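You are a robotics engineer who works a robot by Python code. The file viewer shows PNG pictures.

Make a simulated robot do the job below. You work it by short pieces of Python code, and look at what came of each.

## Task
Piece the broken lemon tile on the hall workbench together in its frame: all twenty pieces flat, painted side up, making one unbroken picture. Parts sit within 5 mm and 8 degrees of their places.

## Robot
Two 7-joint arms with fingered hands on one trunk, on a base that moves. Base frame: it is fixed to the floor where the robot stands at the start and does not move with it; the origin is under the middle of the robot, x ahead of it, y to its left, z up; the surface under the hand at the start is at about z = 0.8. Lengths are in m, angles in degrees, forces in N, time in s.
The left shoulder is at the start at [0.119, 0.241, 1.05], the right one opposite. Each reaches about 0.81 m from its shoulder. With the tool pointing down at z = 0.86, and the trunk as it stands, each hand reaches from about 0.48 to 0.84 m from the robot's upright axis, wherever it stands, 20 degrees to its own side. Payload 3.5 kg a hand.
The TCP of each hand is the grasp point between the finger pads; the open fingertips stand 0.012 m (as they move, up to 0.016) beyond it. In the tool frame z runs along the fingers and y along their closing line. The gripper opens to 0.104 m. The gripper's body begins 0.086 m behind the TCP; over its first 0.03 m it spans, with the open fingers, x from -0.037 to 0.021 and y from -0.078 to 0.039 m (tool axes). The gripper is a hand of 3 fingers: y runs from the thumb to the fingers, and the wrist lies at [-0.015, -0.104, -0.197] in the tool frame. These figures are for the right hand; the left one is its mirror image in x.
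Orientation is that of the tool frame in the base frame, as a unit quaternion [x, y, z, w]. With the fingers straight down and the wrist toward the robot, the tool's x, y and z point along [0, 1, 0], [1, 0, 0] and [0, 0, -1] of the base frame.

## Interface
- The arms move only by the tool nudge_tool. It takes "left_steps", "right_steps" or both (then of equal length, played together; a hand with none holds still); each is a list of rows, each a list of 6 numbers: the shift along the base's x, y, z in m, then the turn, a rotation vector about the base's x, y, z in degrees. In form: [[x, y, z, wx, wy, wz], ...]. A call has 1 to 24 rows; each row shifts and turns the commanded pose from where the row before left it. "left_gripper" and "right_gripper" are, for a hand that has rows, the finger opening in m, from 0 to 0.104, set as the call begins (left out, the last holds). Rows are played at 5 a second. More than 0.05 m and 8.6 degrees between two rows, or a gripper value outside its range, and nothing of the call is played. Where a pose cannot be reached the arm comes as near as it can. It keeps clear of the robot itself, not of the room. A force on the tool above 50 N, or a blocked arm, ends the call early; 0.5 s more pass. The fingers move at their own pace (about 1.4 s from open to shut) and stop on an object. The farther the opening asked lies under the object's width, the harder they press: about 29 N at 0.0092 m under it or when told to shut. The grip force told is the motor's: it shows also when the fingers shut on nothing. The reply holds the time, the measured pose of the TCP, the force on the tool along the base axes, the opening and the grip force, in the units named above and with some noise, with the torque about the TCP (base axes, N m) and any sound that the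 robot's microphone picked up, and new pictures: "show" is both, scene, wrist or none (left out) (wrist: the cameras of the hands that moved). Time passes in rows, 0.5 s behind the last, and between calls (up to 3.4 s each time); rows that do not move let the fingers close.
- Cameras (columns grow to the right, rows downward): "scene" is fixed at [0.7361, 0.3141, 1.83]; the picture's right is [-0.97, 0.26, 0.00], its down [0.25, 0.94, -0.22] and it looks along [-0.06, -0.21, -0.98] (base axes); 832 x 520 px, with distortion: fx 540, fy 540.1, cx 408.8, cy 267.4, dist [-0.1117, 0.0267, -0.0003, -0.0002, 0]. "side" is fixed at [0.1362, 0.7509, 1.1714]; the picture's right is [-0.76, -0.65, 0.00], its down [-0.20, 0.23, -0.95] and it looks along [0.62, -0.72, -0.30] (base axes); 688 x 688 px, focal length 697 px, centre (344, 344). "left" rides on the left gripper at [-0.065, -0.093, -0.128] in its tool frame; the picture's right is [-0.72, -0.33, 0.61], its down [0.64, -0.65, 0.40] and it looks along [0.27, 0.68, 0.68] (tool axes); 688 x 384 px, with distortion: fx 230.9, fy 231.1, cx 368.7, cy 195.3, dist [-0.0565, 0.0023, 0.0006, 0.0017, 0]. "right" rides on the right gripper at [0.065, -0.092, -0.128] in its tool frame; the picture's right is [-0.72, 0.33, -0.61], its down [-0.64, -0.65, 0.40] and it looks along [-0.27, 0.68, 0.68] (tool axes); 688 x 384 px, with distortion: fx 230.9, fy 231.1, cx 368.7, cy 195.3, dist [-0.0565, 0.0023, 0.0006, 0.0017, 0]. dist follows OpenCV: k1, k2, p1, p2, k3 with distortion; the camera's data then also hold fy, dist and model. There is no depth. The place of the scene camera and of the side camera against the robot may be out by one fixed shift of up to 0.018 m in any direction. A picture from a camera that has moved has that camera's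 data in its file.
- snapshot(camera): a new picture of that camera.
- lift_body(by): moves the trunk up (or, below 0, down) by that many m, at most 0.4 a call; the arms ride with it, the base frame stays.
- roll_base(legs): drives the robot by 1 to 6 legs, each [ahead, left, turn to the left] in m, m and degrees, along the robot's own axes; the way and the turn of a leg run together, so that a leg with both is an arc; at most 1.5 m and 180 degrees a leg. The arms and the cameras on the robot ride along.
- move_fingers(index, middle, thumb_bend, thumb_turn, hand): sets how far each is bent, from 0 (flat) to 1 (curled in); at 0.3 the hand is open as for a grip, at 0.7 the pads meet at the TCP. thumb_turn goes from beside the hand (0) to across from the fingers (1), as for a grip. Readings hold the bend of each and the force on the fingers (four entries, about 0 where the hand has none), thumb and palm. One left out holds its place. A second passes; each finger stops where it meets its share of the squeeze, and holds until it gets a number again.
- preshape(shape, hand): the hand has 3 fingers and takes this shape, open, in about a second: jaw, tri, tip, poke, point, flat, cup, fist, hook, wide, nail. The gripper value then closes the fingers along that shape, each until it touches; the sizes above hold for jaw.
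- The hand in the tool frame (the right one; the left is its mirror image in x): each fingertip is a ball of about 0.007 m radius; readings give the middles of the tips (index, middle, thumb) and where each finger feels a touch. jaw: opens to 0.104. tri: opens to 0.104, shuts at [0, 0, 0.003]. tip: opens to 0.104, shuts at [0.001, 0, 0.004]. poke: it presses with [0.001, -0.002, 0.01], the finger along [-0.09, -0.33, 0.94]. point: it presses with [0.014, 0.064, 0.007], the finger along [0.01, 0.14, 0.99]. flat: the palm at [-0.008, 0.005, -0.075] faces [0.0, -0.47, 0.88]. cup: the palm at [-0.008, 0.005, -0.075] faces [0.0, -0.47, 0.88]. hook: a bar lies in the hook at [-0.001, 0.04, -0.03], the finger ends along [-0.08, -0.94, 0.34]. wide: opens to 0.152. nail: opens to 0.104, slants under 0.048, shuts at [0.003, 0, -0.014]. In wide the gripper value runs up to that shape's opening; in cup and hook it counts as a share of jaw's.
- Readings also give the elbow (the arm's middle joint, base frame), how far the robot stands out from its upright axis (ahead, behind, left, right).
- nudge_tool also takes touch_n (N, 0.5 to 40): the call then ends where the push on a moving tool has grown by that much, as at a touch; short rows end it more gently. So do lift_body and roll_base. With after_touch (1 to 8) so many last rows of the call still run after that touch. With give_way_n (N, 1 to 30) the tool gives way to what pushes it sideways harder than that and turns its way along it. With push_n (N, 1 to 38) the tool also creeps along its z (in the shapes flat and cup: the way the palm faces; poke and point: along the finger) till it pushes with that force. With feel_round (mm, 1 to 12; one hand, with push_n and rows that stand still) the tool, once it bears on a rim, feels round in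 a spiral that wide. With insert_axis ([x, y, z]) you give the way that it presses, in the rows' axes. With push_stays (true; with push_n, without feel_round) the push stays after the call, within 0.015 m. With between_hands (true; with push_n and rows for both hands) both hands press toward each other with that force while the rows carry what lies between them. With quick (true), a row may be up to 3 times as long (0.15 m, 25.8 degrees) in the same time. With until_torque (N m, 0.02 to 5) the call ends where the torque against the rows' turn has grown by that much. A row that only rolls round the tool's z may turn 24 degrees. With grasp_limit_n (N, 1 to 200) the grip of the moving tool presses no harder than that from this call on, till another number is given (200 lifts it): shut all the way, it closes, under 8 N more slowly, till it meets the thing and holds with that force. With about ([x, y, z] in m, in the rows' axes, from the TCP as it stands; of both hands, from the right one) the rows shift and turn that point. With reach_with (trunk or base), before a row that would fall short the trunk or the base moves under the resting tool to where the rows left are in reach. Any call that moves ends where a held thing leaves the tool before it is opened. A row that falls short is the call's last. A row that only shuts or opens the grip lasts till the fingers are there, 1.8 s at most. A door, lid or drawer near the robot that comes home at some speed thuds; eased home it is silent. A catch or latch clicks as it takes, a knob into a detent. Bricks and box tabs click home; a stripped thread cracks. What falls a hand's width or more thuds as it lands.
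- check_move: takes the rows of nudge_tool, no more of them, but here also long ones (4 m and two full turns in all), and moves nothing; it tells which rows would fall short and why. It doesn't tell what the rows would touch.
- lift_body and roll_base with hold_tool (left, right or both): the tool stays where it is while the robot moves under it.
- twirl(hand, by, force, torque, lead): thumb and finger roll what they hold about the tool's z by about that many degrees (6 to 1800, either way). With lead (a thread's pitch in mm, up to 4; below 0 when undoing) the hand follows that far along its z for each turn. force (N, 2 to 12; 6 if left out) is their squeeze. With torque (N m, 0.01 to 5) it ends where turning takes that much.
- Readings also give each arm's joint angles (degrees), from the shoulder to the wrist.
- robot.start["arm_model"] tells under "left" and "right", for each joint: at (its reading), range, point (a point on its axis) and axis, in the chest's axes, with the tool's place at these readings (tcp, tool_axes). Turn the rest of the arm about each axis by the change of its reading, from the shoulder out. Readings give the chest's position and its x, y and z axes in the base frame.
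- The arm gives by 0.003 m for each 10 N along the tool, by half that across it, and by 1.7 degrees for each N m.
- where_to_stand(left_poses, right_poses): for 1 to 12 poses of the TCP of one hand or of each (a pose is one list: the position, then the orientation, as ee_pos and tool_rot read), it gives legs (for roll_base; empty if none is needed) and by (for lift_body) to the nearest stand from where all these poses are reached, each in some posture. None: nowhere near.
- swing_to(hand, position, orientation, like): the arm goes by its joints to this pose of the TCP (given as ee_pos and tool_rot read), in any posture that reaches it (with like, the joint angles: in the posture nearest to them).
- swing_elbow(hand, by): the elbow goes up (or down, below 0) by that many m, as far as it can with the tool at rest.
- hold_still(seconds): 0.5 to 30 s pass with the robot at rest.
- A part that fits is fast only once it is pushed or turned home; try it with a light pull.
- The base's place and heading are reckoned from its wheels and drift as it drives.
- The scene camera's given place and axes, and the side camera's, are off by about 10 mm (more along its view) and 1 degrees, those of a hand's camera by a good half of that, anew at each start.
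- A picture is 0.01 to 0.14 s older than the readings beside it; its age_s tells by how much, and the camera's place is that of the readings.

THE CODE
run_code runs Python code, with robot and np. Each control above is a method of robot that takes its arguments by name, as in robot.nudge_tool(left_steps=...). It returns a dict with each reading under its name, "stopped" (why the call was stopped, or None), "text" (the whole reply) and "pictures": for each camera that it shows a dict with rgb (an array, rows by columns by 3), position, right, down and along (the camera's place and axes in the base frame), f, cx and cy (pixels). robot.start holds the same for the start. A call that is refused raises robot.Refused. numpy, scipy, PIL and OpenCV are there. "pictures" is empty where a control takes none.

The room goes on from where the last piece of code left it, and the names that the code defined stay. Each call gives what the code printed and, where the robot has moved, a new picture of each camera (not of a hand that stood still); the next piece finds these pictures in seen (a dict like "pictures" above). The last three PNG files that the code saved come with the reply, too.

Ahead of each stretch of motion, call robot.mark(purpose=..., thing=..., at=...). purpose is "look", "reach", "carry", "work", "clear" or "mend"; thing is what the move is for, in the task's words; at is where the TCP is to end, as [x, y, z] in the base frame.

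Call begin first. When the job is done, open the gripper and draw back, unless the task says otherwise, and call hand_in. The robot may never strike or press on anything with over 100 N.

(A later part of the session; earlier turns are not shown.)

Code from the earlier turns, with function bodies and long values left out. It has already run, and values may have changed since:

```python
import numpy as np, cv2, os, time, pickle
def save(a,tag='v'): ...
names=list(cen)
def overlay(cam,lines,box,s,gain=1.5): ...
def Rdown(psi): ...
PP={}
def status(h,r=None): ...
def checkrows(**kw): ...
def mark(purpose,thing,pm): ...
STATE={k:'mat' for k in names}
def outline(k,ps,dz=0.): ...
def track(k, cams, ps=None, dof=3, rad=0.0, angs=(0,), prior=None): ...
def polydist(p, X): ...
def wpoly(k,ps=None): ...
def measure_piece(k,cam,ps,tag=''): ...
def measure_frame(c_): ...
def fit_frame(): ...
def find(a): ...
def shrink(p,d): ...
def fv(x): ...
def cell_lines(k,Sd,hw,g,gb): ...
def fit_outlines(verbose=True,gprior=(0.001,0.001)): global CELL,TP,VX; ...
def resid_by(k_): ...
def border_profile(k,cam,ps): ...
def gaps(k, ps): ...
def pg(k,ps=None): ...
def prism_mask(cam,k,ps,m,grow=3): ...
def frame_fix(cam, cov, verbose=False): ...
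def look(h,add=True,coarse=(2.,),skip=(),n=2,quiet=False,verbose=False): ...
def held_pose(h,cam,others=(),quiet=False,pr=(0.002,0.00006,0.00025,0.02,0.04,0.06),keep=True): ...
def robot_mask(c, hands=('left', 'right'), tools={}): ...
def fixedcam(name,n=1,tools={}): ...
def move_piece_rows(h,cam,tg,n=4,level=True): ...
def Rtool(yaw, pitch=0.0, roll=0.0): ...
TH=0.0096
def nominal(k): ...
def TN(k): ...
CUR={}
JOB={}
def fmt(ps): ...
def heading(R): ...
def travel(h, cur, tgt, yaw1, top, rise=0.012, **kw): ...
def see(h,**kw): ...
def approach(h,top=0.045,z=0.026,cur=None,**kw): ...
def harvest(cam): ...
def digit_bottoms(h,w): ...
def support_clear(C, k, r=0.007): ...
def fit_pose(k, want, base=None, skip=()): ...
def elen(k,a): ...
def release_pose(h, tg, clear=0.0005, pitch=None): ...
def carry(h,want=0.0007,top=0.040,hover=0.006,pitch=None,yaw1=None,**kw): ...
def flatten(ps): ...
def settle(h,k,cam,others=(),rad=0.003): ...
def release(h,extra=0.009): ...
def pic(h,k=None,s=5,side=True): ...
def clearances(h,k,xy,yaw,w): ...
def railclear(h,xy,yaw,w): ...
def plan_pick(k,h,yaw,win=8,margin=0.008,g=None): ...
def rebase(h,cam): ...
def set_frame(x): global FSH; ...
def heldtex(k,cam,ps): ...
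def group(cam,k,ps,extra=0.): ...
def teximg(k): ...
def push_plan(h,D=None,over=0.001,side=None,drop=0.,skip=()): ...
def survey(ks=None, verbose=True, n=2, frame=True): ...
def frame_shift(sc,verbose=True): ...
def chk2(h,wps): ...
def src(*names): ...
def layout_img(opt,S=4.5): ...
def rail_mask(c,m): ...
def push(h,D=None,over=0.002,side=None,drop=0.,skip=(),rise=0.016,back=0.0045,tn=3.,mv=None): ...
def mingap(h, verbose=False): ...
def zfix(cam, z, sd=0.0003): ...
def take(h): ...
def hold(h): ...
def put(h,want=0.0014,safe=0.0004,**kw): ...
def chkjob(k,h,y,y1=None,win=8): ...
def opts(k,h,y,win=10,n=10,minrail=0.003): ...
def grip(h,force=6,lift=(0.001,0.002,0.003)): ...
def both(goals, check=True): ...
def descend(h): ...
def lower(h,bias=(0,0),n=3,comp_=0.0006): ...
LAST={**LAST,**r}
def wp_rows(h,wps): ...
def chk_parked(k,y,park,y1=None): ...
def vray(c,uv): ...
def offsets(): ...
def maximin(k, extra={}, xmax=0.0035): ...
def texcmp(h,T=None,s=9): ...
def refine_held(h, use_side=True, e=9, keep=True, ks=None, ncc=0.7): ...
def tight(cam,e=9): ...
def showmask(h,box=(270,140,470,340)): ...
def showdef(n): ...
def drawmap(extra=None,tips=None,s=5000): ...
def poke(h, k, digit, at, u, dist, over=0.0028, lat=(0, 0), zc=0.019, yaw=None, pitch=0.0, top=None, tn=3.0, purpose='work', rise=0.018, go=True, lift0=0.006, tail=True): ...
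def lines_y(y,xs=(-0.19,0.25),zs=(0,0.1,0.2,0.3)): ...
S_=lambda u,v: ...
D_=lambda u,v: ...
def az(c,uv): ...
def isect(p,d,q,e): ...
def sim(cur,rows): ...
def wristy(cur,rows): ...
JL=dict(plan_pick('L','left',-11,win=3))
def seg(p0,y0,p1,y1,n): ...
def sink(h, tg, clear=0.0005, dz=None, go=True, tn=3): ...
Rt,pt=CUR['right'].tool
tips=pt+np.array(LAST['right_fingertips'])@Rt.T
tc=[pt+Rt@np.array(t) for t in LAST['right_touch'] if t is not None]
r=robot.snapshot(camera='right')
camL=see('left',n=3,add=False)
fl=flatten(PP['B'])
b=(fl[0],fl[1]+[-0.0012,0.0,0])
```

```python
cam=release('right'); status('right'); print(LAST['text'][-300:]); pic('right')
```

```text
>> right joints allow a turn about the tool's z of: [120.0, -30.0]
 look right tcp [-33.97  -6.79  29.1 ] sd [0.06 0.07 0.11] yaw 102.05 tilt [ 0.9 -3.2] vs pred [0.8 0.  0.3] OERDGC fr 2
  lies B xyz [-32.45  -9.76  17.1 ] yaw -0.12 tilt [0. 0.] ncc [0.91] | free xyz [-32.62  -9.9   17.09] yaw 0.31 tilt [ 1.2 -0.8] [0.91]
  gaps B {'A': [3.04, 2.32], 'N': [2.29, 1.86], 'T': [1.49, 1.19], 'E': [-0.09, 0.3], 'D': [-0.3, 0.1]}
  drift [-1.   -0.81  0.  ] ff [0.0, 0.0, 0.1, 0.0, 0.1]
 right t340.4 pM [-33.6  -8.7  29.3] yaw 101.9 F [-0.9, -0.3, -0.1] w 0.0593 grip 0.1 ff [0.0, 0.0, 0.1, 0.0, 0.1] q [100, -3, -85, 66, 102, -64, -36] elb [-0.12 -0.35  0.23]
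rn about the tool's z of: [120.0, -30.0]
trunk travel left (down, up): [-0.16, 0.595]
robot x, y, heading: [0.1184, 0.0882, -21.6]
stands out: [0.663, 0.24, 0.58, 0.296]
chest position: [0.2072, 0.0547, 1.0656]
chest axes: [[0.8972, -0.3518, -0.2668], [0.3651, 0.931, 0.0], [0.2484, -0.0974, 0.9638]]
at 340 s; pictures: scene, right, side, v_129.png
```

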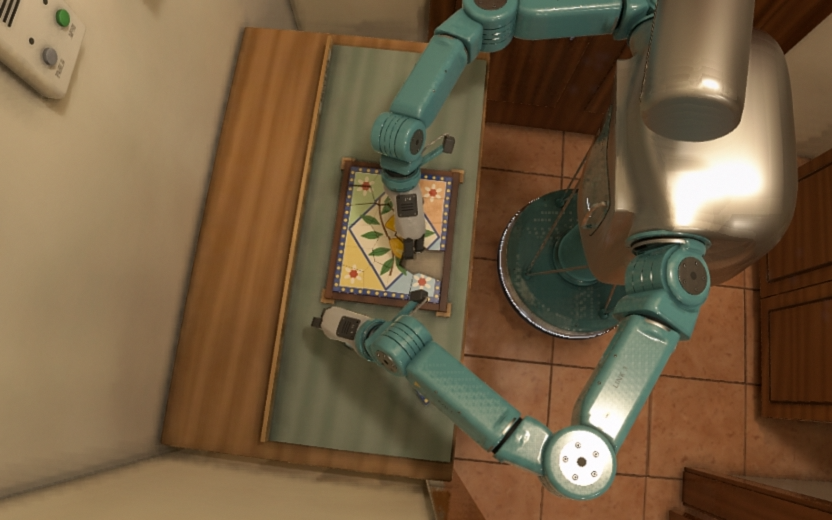

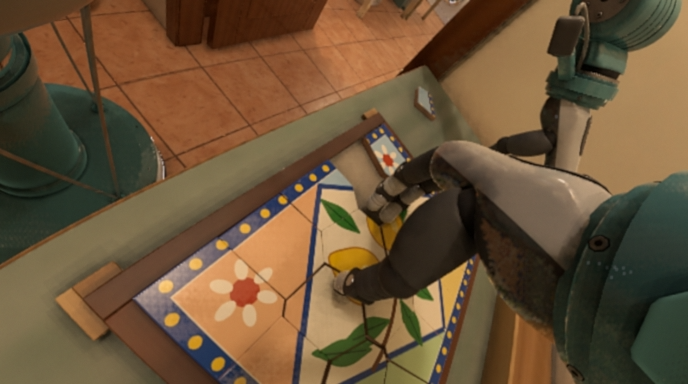

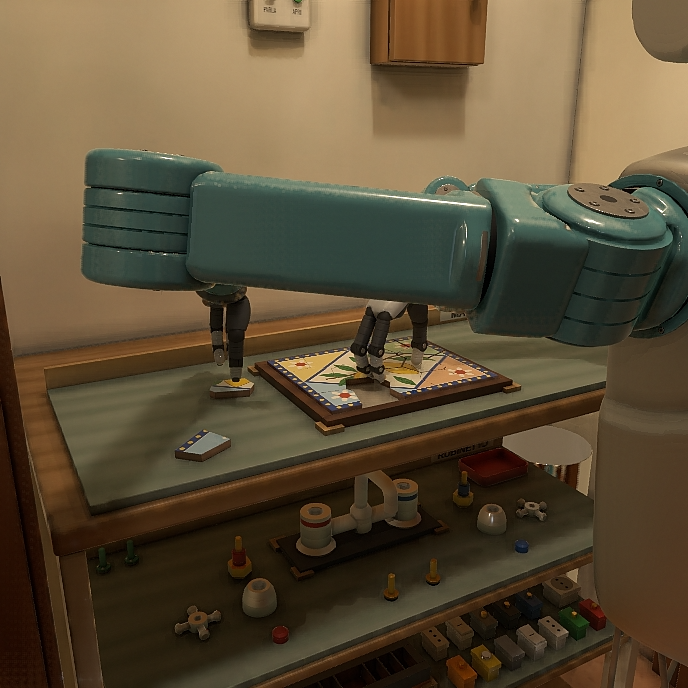

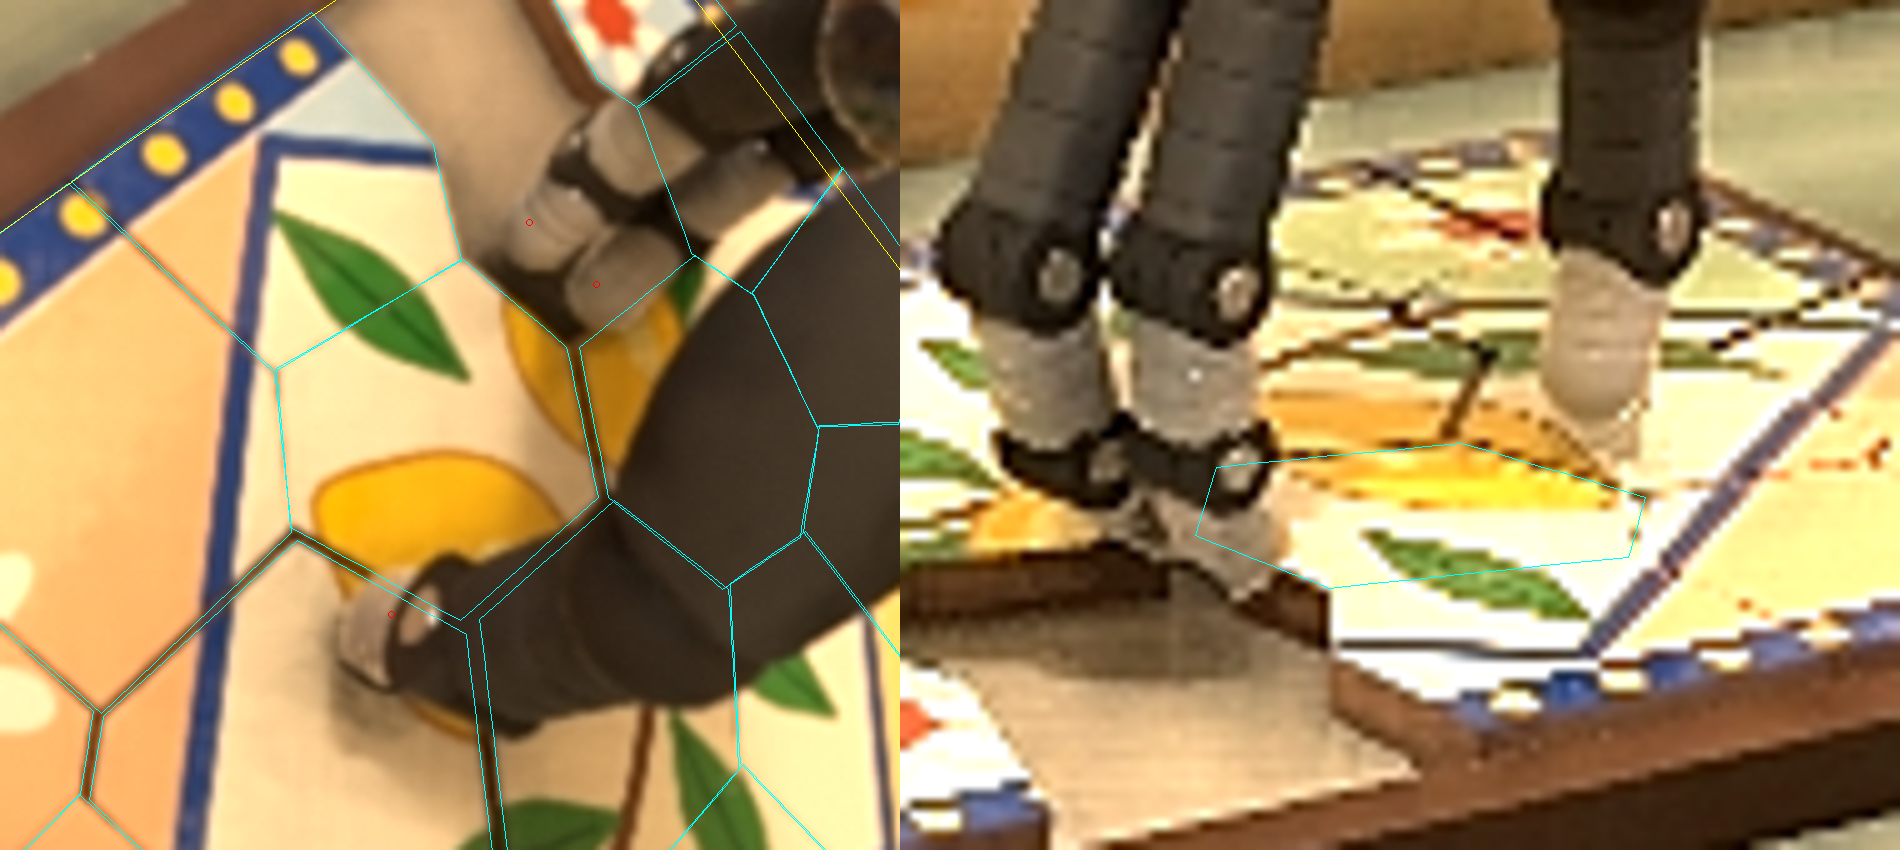

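```python
STATE['B']='set'; offsets()
tg,m,x=maximin('L'); print(m,x); pg('L',tg)
# P with L pushed home
sv=PP['L']; PP['L']=fit_pose('L',{'A':-0.0002,'*':0.0012},skip=('D','C')); STATE['L']='set'; pg('L'); tgp,m,x=maximin('P'); print(m,x); pg('P',tgp); PP['L']=sv; STATE['L']='mat' if False else STATE['P']
print(STATE)
camL=see('left')
goals={'right':((-0.06,-0.25),40,0.09,0.09,None),'left':(JL['xy'],JL['yaw'],0.026,0.038,None)}
both(goals,check=False)
rows=travel('right',CUR['right'].tool,(Rdown(np.radians(40)),np.r_[-0.06,-0.25,0.09]),40,0.09)
print(len(rows)); print((rows*[1e3,1e3,1e3,1,1,1]).round(1))
```

```text
A(1.0,0.8,-1.6°) B(-1.2,-0.3,-0.1°) C(1.4,1.1,0.2°) D(-0.8,-0.9,0.4°) E(-0.2,-0.8,0.8°) F(1.4,0.2,-0.9°) G(0.6,2.6,-1.1°) H(0.7,-0.8,-0.3°) I(0.8,2.0,-0.9°) J(1.9,0.6,-1.2°) K(0.9,1.1,-0.4°) M(1.1,0.7,-0.2°) N(1.0,1.9,-0.8°) O(-0.8,-0.6,0.1°) Q(1.6,-0.6,-0.5°) R(-1.4,-0.5,-0.1°) S(0.7,1.9,-0.0°) T(0.4,-0.7,-0.6°) 
0.0006699125246056884 [ 5.06892049e-04  3.44599821e-04 -4.43819629e-05]
  gaps L {'A': [1.76, 0.67], 'B': [0.67, 0.67], 'D': [1.79, 2.0], 'C': [0.67, 0.72], 'J': [1.84, 1.18]}
  gaps L {'A': [0.25, -0.02], 'B': [0.4, 0.91], 'D': [2.41, 3.06], 'C': [0.9, 1.16], 'J': [0.76, 0.75]}
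0.0009259245776826327 [ 0.0007222   0.00090583 -0.        ]
  gaps P {'bottom': [0.93, 0.93], 'C': [0.93, 1.05], 'L': [1.91, 0.93], 'D': [1.99, 2.23]}
{'A': 'set', 'B': 'set', 'C': 'set', 'D': 'set', 'E': 'set', 'F': 'set', 'G': 'set', 'H': 'set', 'I': 'set', 'J': 'set', 'K': 'set', 'L': 'mat', 'M': 'set', 'N': 'set', 'O': 'set', 'P': 'mat', 'Q': 'set', 'R': 'set', 'S': 'set', 'T': 'set'}
 look left tcp [ 57.73 194.64  37.92] sd [0.12 0.07 0.23] yaw -10.99 tilt [-0.2  0.1] vs pred [ 0.7  0.8 -0.7] JFALMKING fr 0
 rows 10 every row is in reach
10
[[ -2.3  -4.5   8.7   0.   -0.   -0.8]
 [ -7.5 -14.5   9.2   0.4  -0.1  -8.2]
 [-10.3 -19.9   7.7   0.3  -0.1  -8.3]
 [-12.7 -24.5   7.1   0.3  -0.2  -8.3]
 [-14.8 -28.7   6.7   0.3  -0.2  -8.3]
 [-16.8 -32.5   6.5   0.3  -0.3  -8.3]
 [-18.2 -35.2   6.1   0.2  -0.3  -8.1]
 [-14.6 -28.1   4.4   0.2  -0.3  -6. ]
 [ -9.7 -18.7   2.7   0.2  -0.3  -3.8]
 [ -4.7  -9.2   1.3   0.1  -0.3  -1.8]]
at 340 s; pictures: scene, side
```

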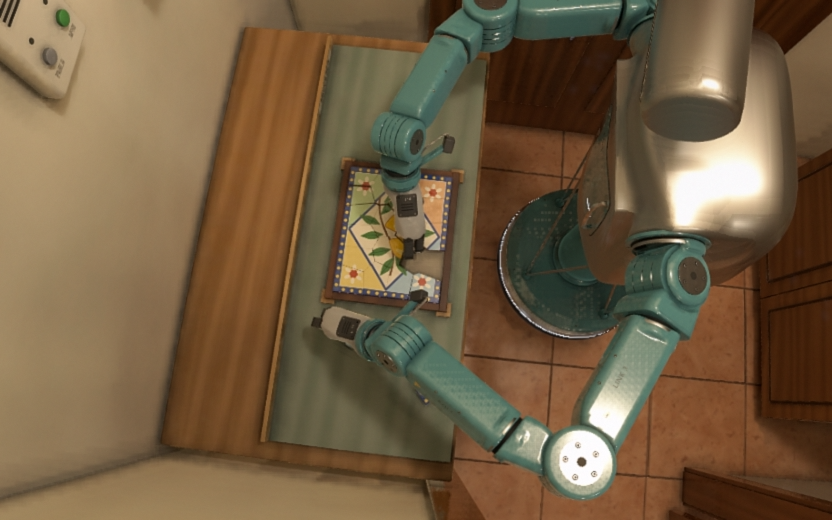

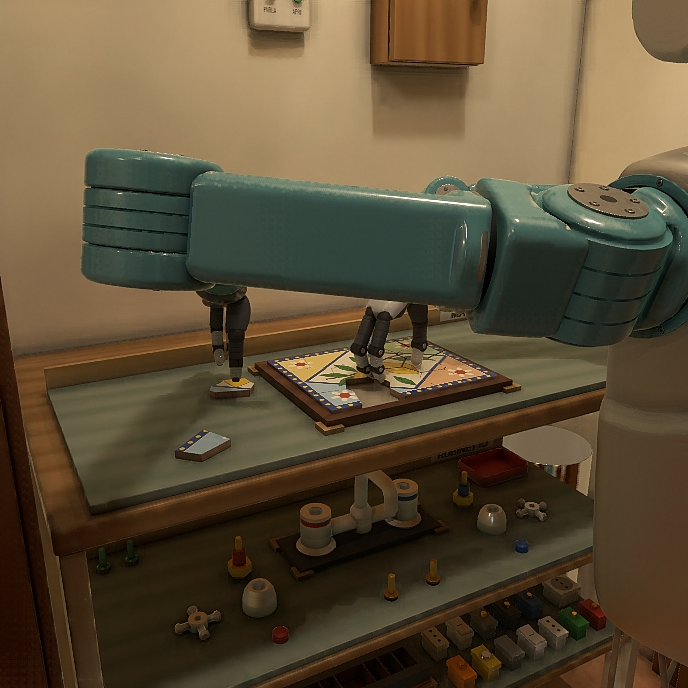

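```python
def trial(mods):
    sv={k:PP[k] for k in list(mods)+['L']}
    for k,v in mods.items(): PP[k]=v
    tg,m,x=maximin('L'); print('  L room %.2f'%(m*1e3),(x*1e3).round(1)); pg('L',tg)
    PP['L']=fit_pose('L',{'A':-0.0002,'*':0.0012},skip=('D','C')); STATE['L']='set'; tgp,m,x=maximin('P'); print('  P room %.2f'%(m*1e3)); pg('P',tgp); STATE['L']='mat'
    for k,v in sv.items(): PP[k]=v
for k in 'CJB': pg(k)
Cp=(PP['C'][0],PP['C'][1]+[-0.0022,0,0]); Bp=(PP['B'][0],PP['B'][1]+[0.0009,-0.0009,0]); pg('B',Bp)
for nm,m in (('none',{}),('C',{'C':Cp}),('C half',{'C':(PP['C'][0],PP['C'][1]+[-0.0011,0,0])}),('B',{'B':Bp}),('both',{'B':Bp,'C':Cp})):
    print(nm); trial(m)
```

```text
gaps C {'bottom': [2.09, 1.97], 'left': [-0.07, -0.24], 'J': [1.61, 0.39]}
  gaps J {'C': [0.39, 1.61], 'left': [-0.1, 0.84], 'F': [-0.25, 0.04], 'A': [-0.06, -0.18]}
  gaps B {'A': [3.04, 2.32], 'N': [2.29, 1.86], 'T': [1.49, 1.19], 'E': [-0.09, 0.3], 'D': [-0.3, 0.1]}
  gaps B {'A': [3.18, 2.46], 'N': [1.2, 0.77], 'T': [0.35, 0.05], 'E': [-0.22, 0.16], 'D': [0.77, 1.17]}
none
  L room 0.67 [ 0.5  0.3 -0. ]
  gaps L {'A': [1.76, 0.67], 'B': [0.67, 0.67], 'D': [1.79, 2.0], 'C': [0.67, 0.72], 'J': [1.84, 1.18]}
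  P room 0.93
  gaps P {'bottom': [0.93, 0.93], 'C': [0.93, 1.05], 'L': [1.91, 0.93], 'D': [1.99, 2.23]}
C
  L room 1.09 [ 0.1  0.7 -0. ]
  gaps L {'A': [2.25, 1.16], 'B': [1.09, 1.09], 'D': [1.83, 2.04], 'C': [1.09, 1.14], 'J': [1.74, 1.09]}
  P room 0.86
  gaps P {'bottom': [0.86, 0.86], 'C': [0.86, 0.99], 'L': [1.84, 0.86], 'D': [1.52, 1.76]}
C half
  L room 0.88 [ 0.3  0.5 -0. ]
  gaps L {'A': [1.98, 0.88], 'B': [0.88, 0.88], 'D': [1.84, 2.05], 'C': [0.88, 0.93], 'J': [1.77, 1.11]}
  P room 0.89
  gaps P {'bottom': [0.89, 0.89], 'C': [0.89, 1.02], 'L': [1.87, 0.89], 'D': [1.75, 2.0]}
B
  L room 1.06 [ 0.3 -0.2 -0.4]
  gaps L {'A': [1.54, 1.06], 'B': [1.06, 1.45], 'D': [1.06, 1.6], 'C': [1.06, 1.28], 'J': [2.16, 1.99]}
  P room 1.06
  gaps P {'bottom': [1.06, 1.06], 'C': [1.06, 1.19], 'L': [2.05, 1.06], 'D': [1.8, 2.05]}
both
  L room 1.41 [ 0.3  0.4 -0.7]
  gaps L {'A': [1.42, 1.42], 'B': [1.48, 2.16], 'D': [1.42, 2.21], 'C': [1.42, 1.76], 'J': [1.45, 1.67]}
  P room 1.00
  gaps P {'bottom': [1.0, 1.0], 'C': [1.0, 1.12], 'L': [1.98, 1.0], 'D': [1.33, 1.58]}
at 340 s; pictures: none, as the robot has not moved
```

```python
oB=outline('B',PP['B'])[:,:2]; a,b=oB[0],oB[1]; at=a+(b-a)*0.58; print(at)
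kw=dict(pitch=-7,yaw=74,zc=0.0190,top=0.036,lift0=0.006)
p,R,rows=poke('right','B',1,at,(0.3,-0.95),0.0022,go=False,**kw)
print((rows*[1e3,1e3,1e3,1,1,1]).round(1)); print(checkrows(right_steps=rows))
tips=p+np.array(LAST['right_fingertips'])@R.T
save(drawmap({k:maximin(k)[0] for k in 'PL'},np.vstack([tips,tips+np.r_[np.array([0.3,-0.95])*0.007,0]])))
```

```text
[-0.03630003  0.01819094]
  poke: tcp [-59.4  -2.7  27.3] tips z [19.3 19.  29.1] digit clearance start [np.float64(4.8), np.float64(4.5), np.float64(5.0)] end [np.float64(4.8), np.float64(4.5), np.float64(5.0)]
  way 5 [ 7.8 11.2 11.5 11.8 12.1 12.4 12.7 13.1  9.1  4.5]
[[-1.5  0.9  6.9  0.  -0.  -1.9]
 [-6.3  3.7  0.  -0.9  0.3 -8. ]
 [-6.3  3.7  0.  -0.8  0.4 -8. ]
 [-6.3  3.7  0.  -0.8  0.5 -8. ]
 [-1.7  1.  -8.6 -0.7  0.6 -2.1]]
(True, 'every row is in reach')
at 340 s; pictures: scene, side, v_130.png
```

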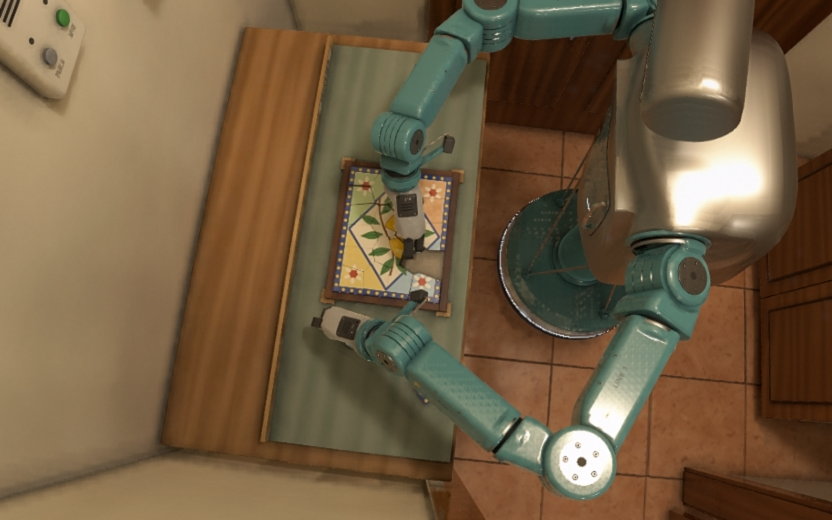

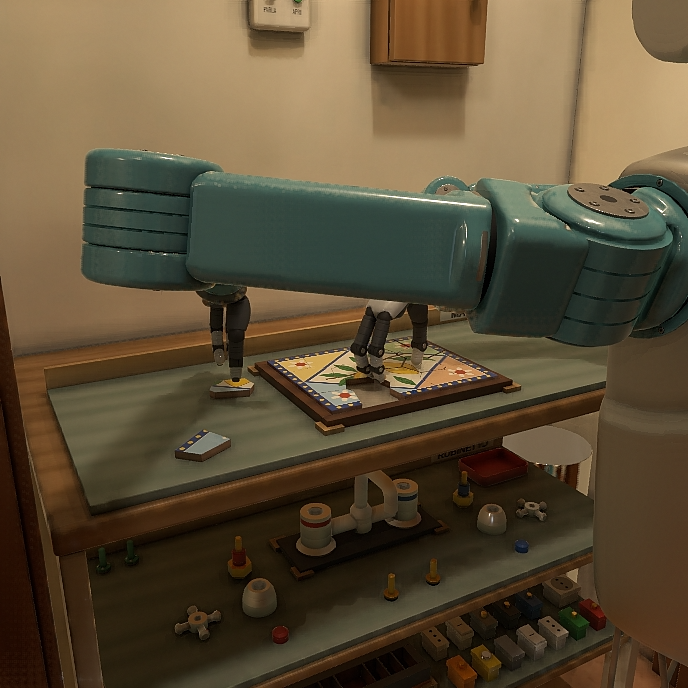

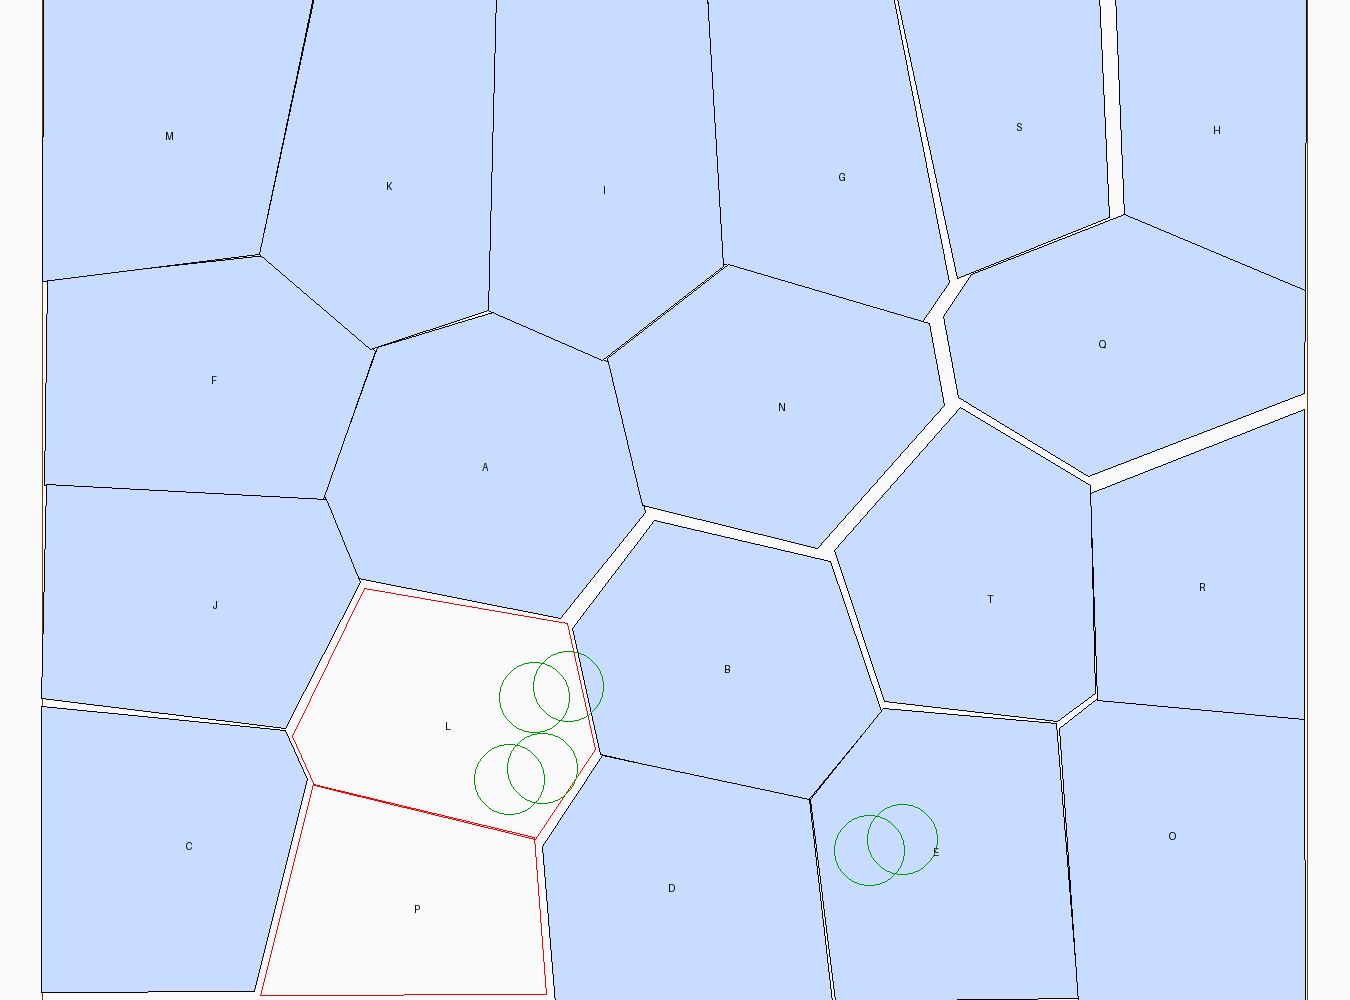

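```python
kw=dict(pitch=-6,yaw=76,zc=0.0190,top=0.036,lift0=0.006)
cam=poke('right','B',1,at,(0.35,-0.94),0.0020,over=0.0028,tn=3.,**kw)
status('right'); tg,m,x=maximin('L'); print(m,x); pg('L',tg); pic('right')
```

```text
poke: tcp [-58.9  -3.7  26.7] tips z [19.3 19.  27.9] digit clearance start [np.float64(4.8), np.float64(4.5), np.float64(3.8)] end [np.float64(0.0), np.float64(4.5), np.float64(3.8)]
  way 5 [ 7.8 11.2 11.4 11.7 11.9 12.1 12.2 12.3  8.   3.8]
  >> right joints allow a turn about the tool's z of: [90.0, -60.0]
 look right tcp [-58.57  -3.49  27.22] sd [0.1  0.09 0.15] yaw 75.97 tilt [-1.1 -5.8] vs pred [-0.2  0.7 -0.1] ODQCGS fr 2
  at start, off [-0.4 -0.2 -0.6] ff [0.0, 0.1, 0.0, 0.1, 0.1]
  >> right joints allow a turn about the tool's z of: [90.0, -60.0]
  stopped None
 look right tcp [-57.33  -7.06  43.77] sd [0.09 0.1  0.15] yaw 75.69 tilt [-1.7 -5.8] vs pred [ 0.6  0.8 -1. ] ODRQCJG fr 2
 right t344.8 pM [-56.8  -8.6  45.2] yaw 75.7 F [0.1, 0.3, -1.4] w 0.0591 grip 0.0 ff [0.0, 0.0, 0.0, 0.1, 0.1] q [107, 0, -92, 84, 88, -57, 9] elb [-0.12 -0.37  0.26]
0.0010860364509000255 [ 0.00050604 -0.00017764 -0.00070697]
  gaps L {'A': [1.1, 1.1], 'B': [1.43, 2.11], 'D': [1.1, 1.88], 'C': [1.1, 1.44], 'J': [1.82, 2.04]}
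at 345 s; pictures: scene, right, side, v_131.png
```

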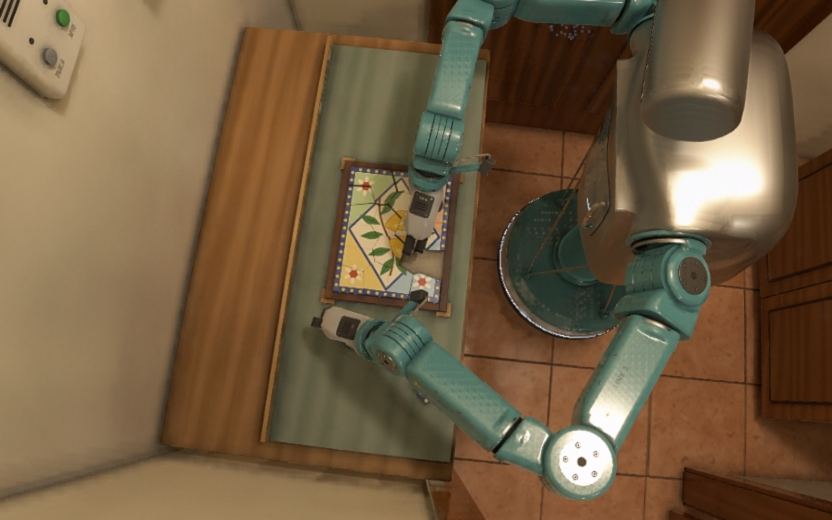

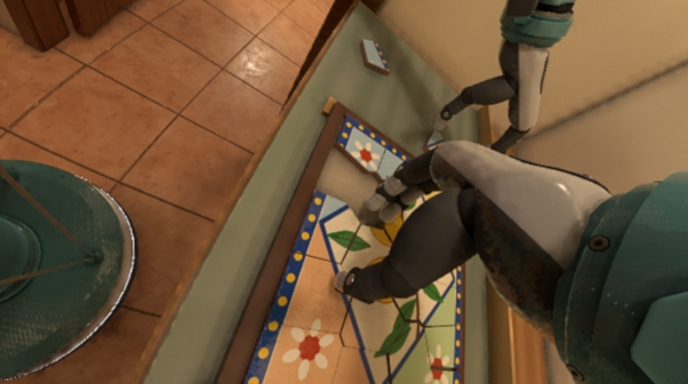

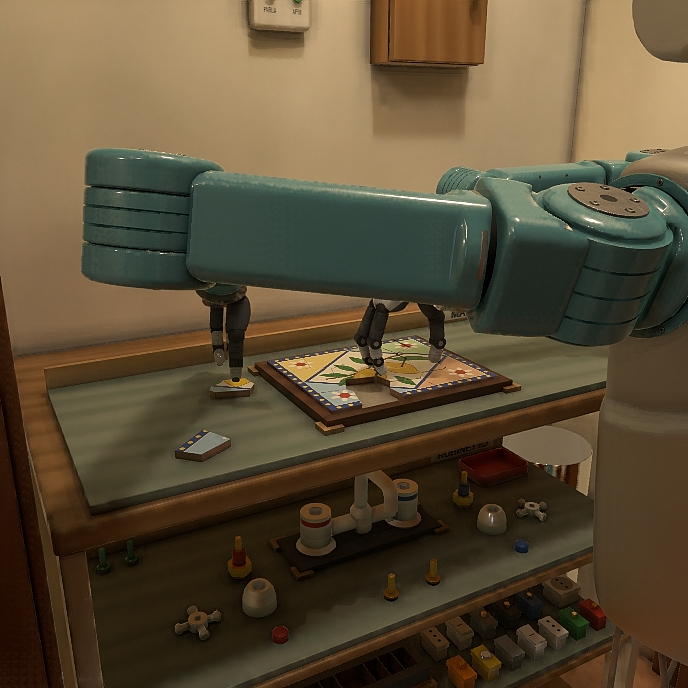

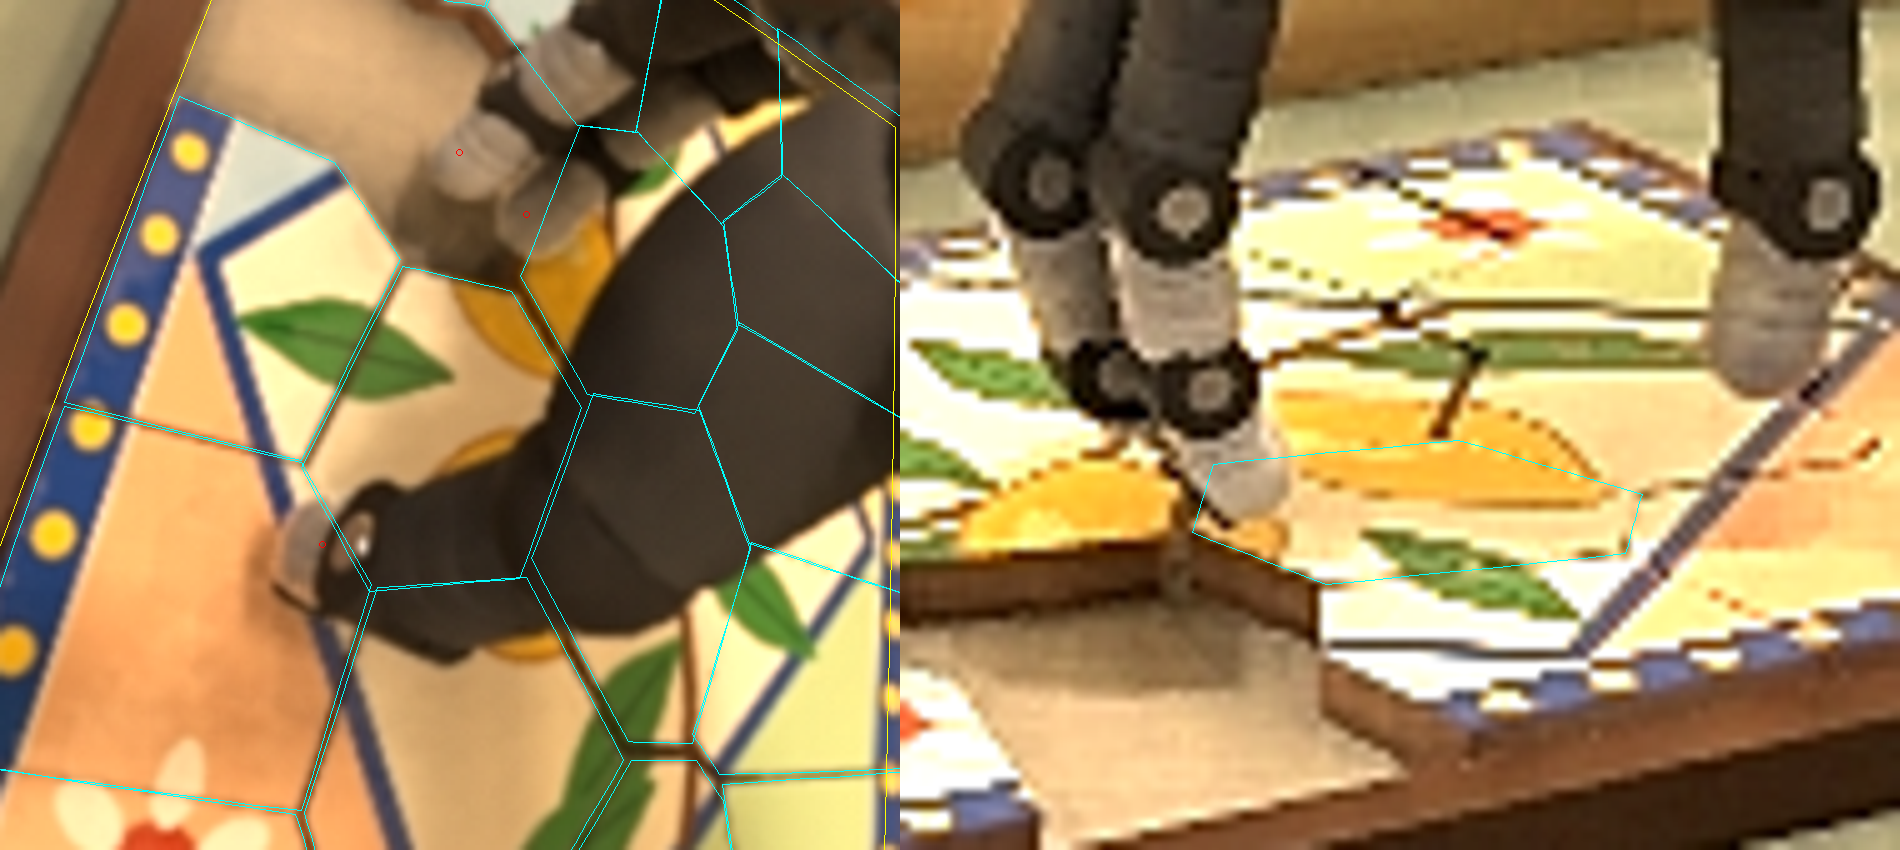

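```python
see('left',quiet=True); JOB['left']=JL
goals={'right':((-0.05,-0.215),55,0.09,0.09,None),'left':(JL['xy'],JL['yaw'],0.026,0.038,None)}
mark('clear',TN('B'),np.r_[-0.05,-0.215,0.09])
r=both(goals); see('right'); cam=see('left'); status('left'); status('right')
ps,_,gg=track('L',[cam]); print('  piece off by',((ps[1]-PP['L'][1])*1e3).round(2),[round(g['ncc'],2) for g in gg],'hand off by',((cam.tool[1][:2]-JL['xy'])*1e3).round(1)); harvest(cam)
sc=survey(frame=False); offsets(); tg,m,x=maximin('L'); print(m,x); pg('L',tg); pic('left',side=False)
```

```text
rows 9 every row is in reach
  >> left joints allow a turn about the tool's z of: [120.0, -170.0] / right joints allow a turn about the tool's z of: [180.0, -180.0]
 look right tcp [ -49.13 -215.61   90.52] sd [0.2  0.16 0.3 ] yaw 55.24 tilt [ 0.1 -0.3] vs pred [-0.2  1.1 -0.1] ORETQDBNSG fr 2
 look left tcp [ 57.37 194.63  24.9 ] sd [0.12 0.07 0.22] yaw -11.01 tilt [-0.3  0.1] vs pred [ 1.8  0.5 -1.2] JFALMKING fr 0
 left t347.2 pM [ 56.5 193.   25.3] yaw -11.0 F [-0.3, -0.1, 0.2] w 0.0510 grip 0.1 ff [0.0, 0.1, 0.0, 0.1, 0.0] q [121, 67, -115, 103, 74, -45, 33] elb [-0.29  0.36  0.28]
 right t347.2 pM [ -47.9 -217.3   90.7] yaw 55.2 F [0.4, 0.7, 0.9] w 0.0591 grip 0.0 ff [0.1, 0.0, 0.1, 0.1, 0.0] q [113, 42, -91, 119, 81, -57, 26] elb [-0.19 -0.58  0.29]
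  piece off by [0.16 0.09 0.  ] [0.9] hand off by [ 0.6 -0.5]
 survey A(0.05 0.02 0.05|0.97) B(0.82 -0.33 -0.42|0.92) C?0.66 D(0.01 0.03 -0.04|0.97) E(-0.13 -0.21 -0.41|0.95) F(0.00 -0.01 0.01|0.97) G(-0.00 -0.01 0.00|0.98) H(0.01 -0.01 -0.01|0.95) I(-0.00 -0.00 -0.01|0.95) J(0.01 0.00 -0.01|0.96) K(0.00 -0.00 0.01|0.96) M(-0.00 -0.01 -0.00|0.98) N(0.00 -0.09 0.10|0.96) O(0.00 0.01 0.05|0.97) Q(-0.00 -0.01 0.00|0.98) R(0.03 -0.01 0.01|0.97) S(-0.01 -0.01 -0.01|0.97) T(0.05 -0.01 0.13|0.96)
A(1.1,0.8,-1.6°) B(0.2,-2.1,-0.5°) C(1.4,1.1,0.2°) D(-0.8,-0.9,0.4°) E(-0.3,-1.0,0.4°) F(1.4,0.2,-0.9°) G(0.6,2.6,-1.1°) H(0.7,-0.8,-0.4°) I(0.8,2.0,-0.9°) J(1.9,0.6,-1.3°) K(0.9,1.1,-0.4°) M(1.0,0.7,-0.2°) N(1.0,1.8,-0.7°) O(-0.8,-0.6,0.2°) Q(1.6,-0.6,-0.5°) R(-1.4,-0.5,-0.1°) S(0.6,1.9,-0.1°) T(0.4,-0.8,-0.5°) 
0.001099706581882035 [ 0.00054705 -0.00017214 -0.00068541]
  gaps L {'A': [1.11, 1.11], 'B': [2.02, 2.49], 'D': [1.11, 1.86], 'C': [1.11, 1.44], 'J': [1.82, 2.0]}
at 347 s; pictures: scene, right, left, side, v_132.png
```

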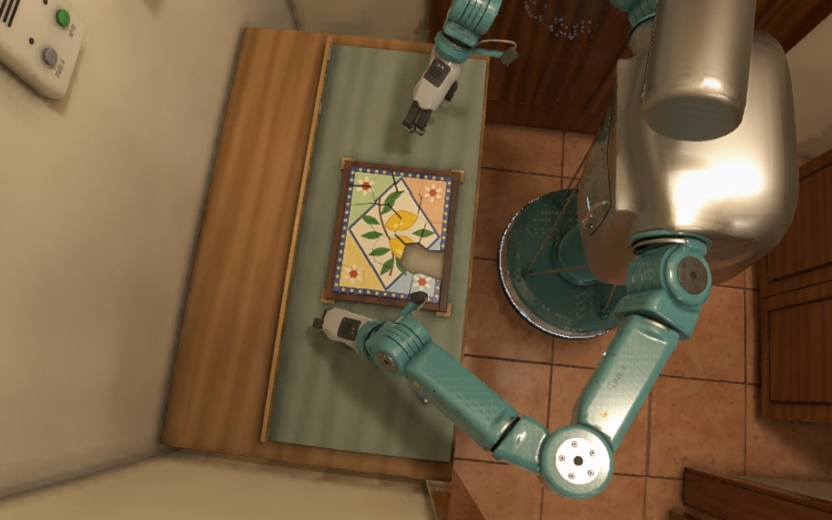

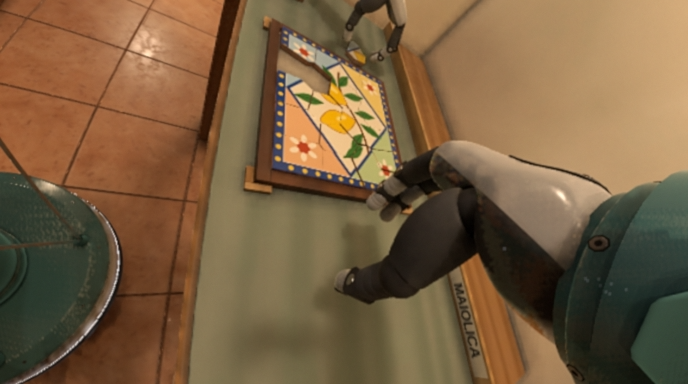

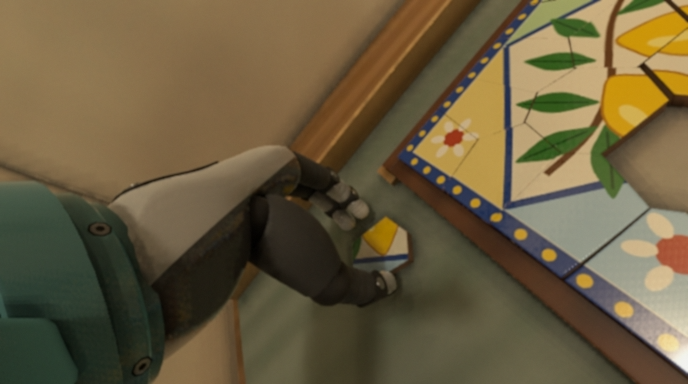

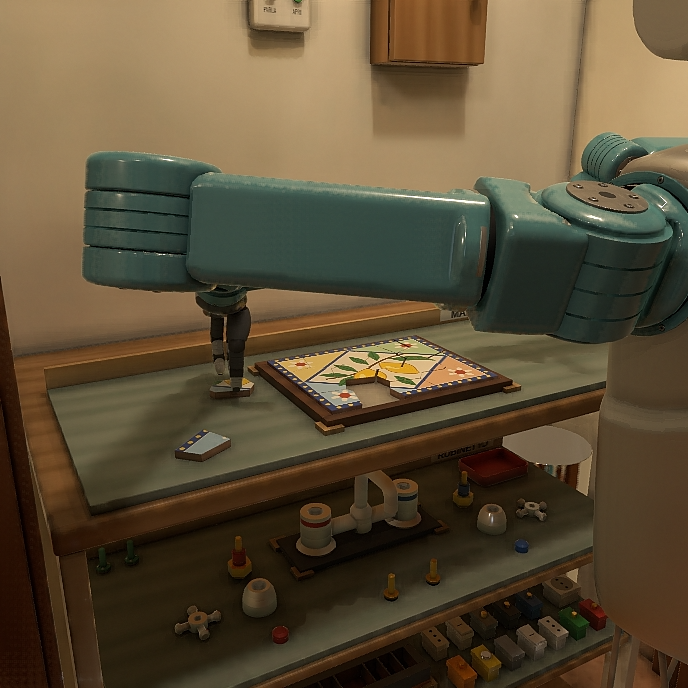

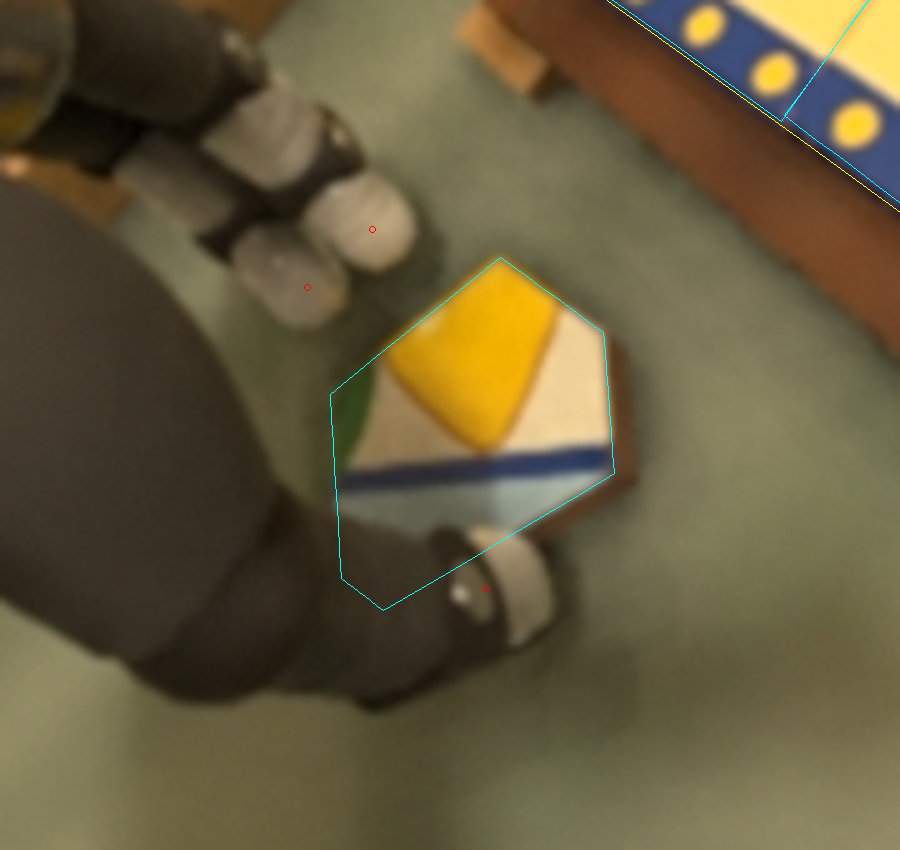

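```python
ok=take('left'); print(ok); status('left'); pic('left')
```

```text
>> left joints allow a turn about the tool's z of: [120.0, -180.0] / a touch in row 10; it went on from row 11
 look left tcp [ 56.15 195.19  10.4 ] sd [0.13 0.08 0.22] yaw -11.03 tilt [0.2 0.2] vs pred [-0.2 -0.5  0.4] JFALMKIN fr 0
  down: off [-0.6  0.1] ff [0.0, 0.1, 0.0, 0.0, 0.5] touch [None, None, [-0.0043, -0.0382, 0.0121]]
  >> left joints allow a turn about the tool's z of: [120.0, -180.0]
  grip w 37.1 ff [3.7, 2.1, 0.1, 0.0, 5.5] touch [[-0.0059, 0.0185, 0.0043], [0.0109, 0.02, 0.0026], [0.0001, -0.0229, 0.0028]]
 look left tcp [ 56.33 196.56  15.7 ] sd [0.14 0.08 0.24] yaw -11.07 tilt [0.3 0.2] vs pred [0.1 1.6 0.4] CJFAMKING fr 0
 held L xyz [ 54.53 197.78  14.03] yaw -1.94 tilt [-0.2 -0.3] slip [-0.14 -2.12  0.26] [-0.09  0.33 -1.38] ncc [0.99]
  piece in tool [ 0.8 -2.   1.7]
  hold ok tilt 0.2
True
 left t352.4 pM [ 54.9 196.   16.2] yaw -11.0 F [0.3, -0.9, -0.5] w 0.0371 grip 6.0 ff [3.7, 2.1, 0.1, 0.0, 5.5] q [120, 67, -115, 103, 72, -44, 34] elb [-0.29  0.36  0.27]
at 352 s; pictures: scene, left, side, v_133.png
```

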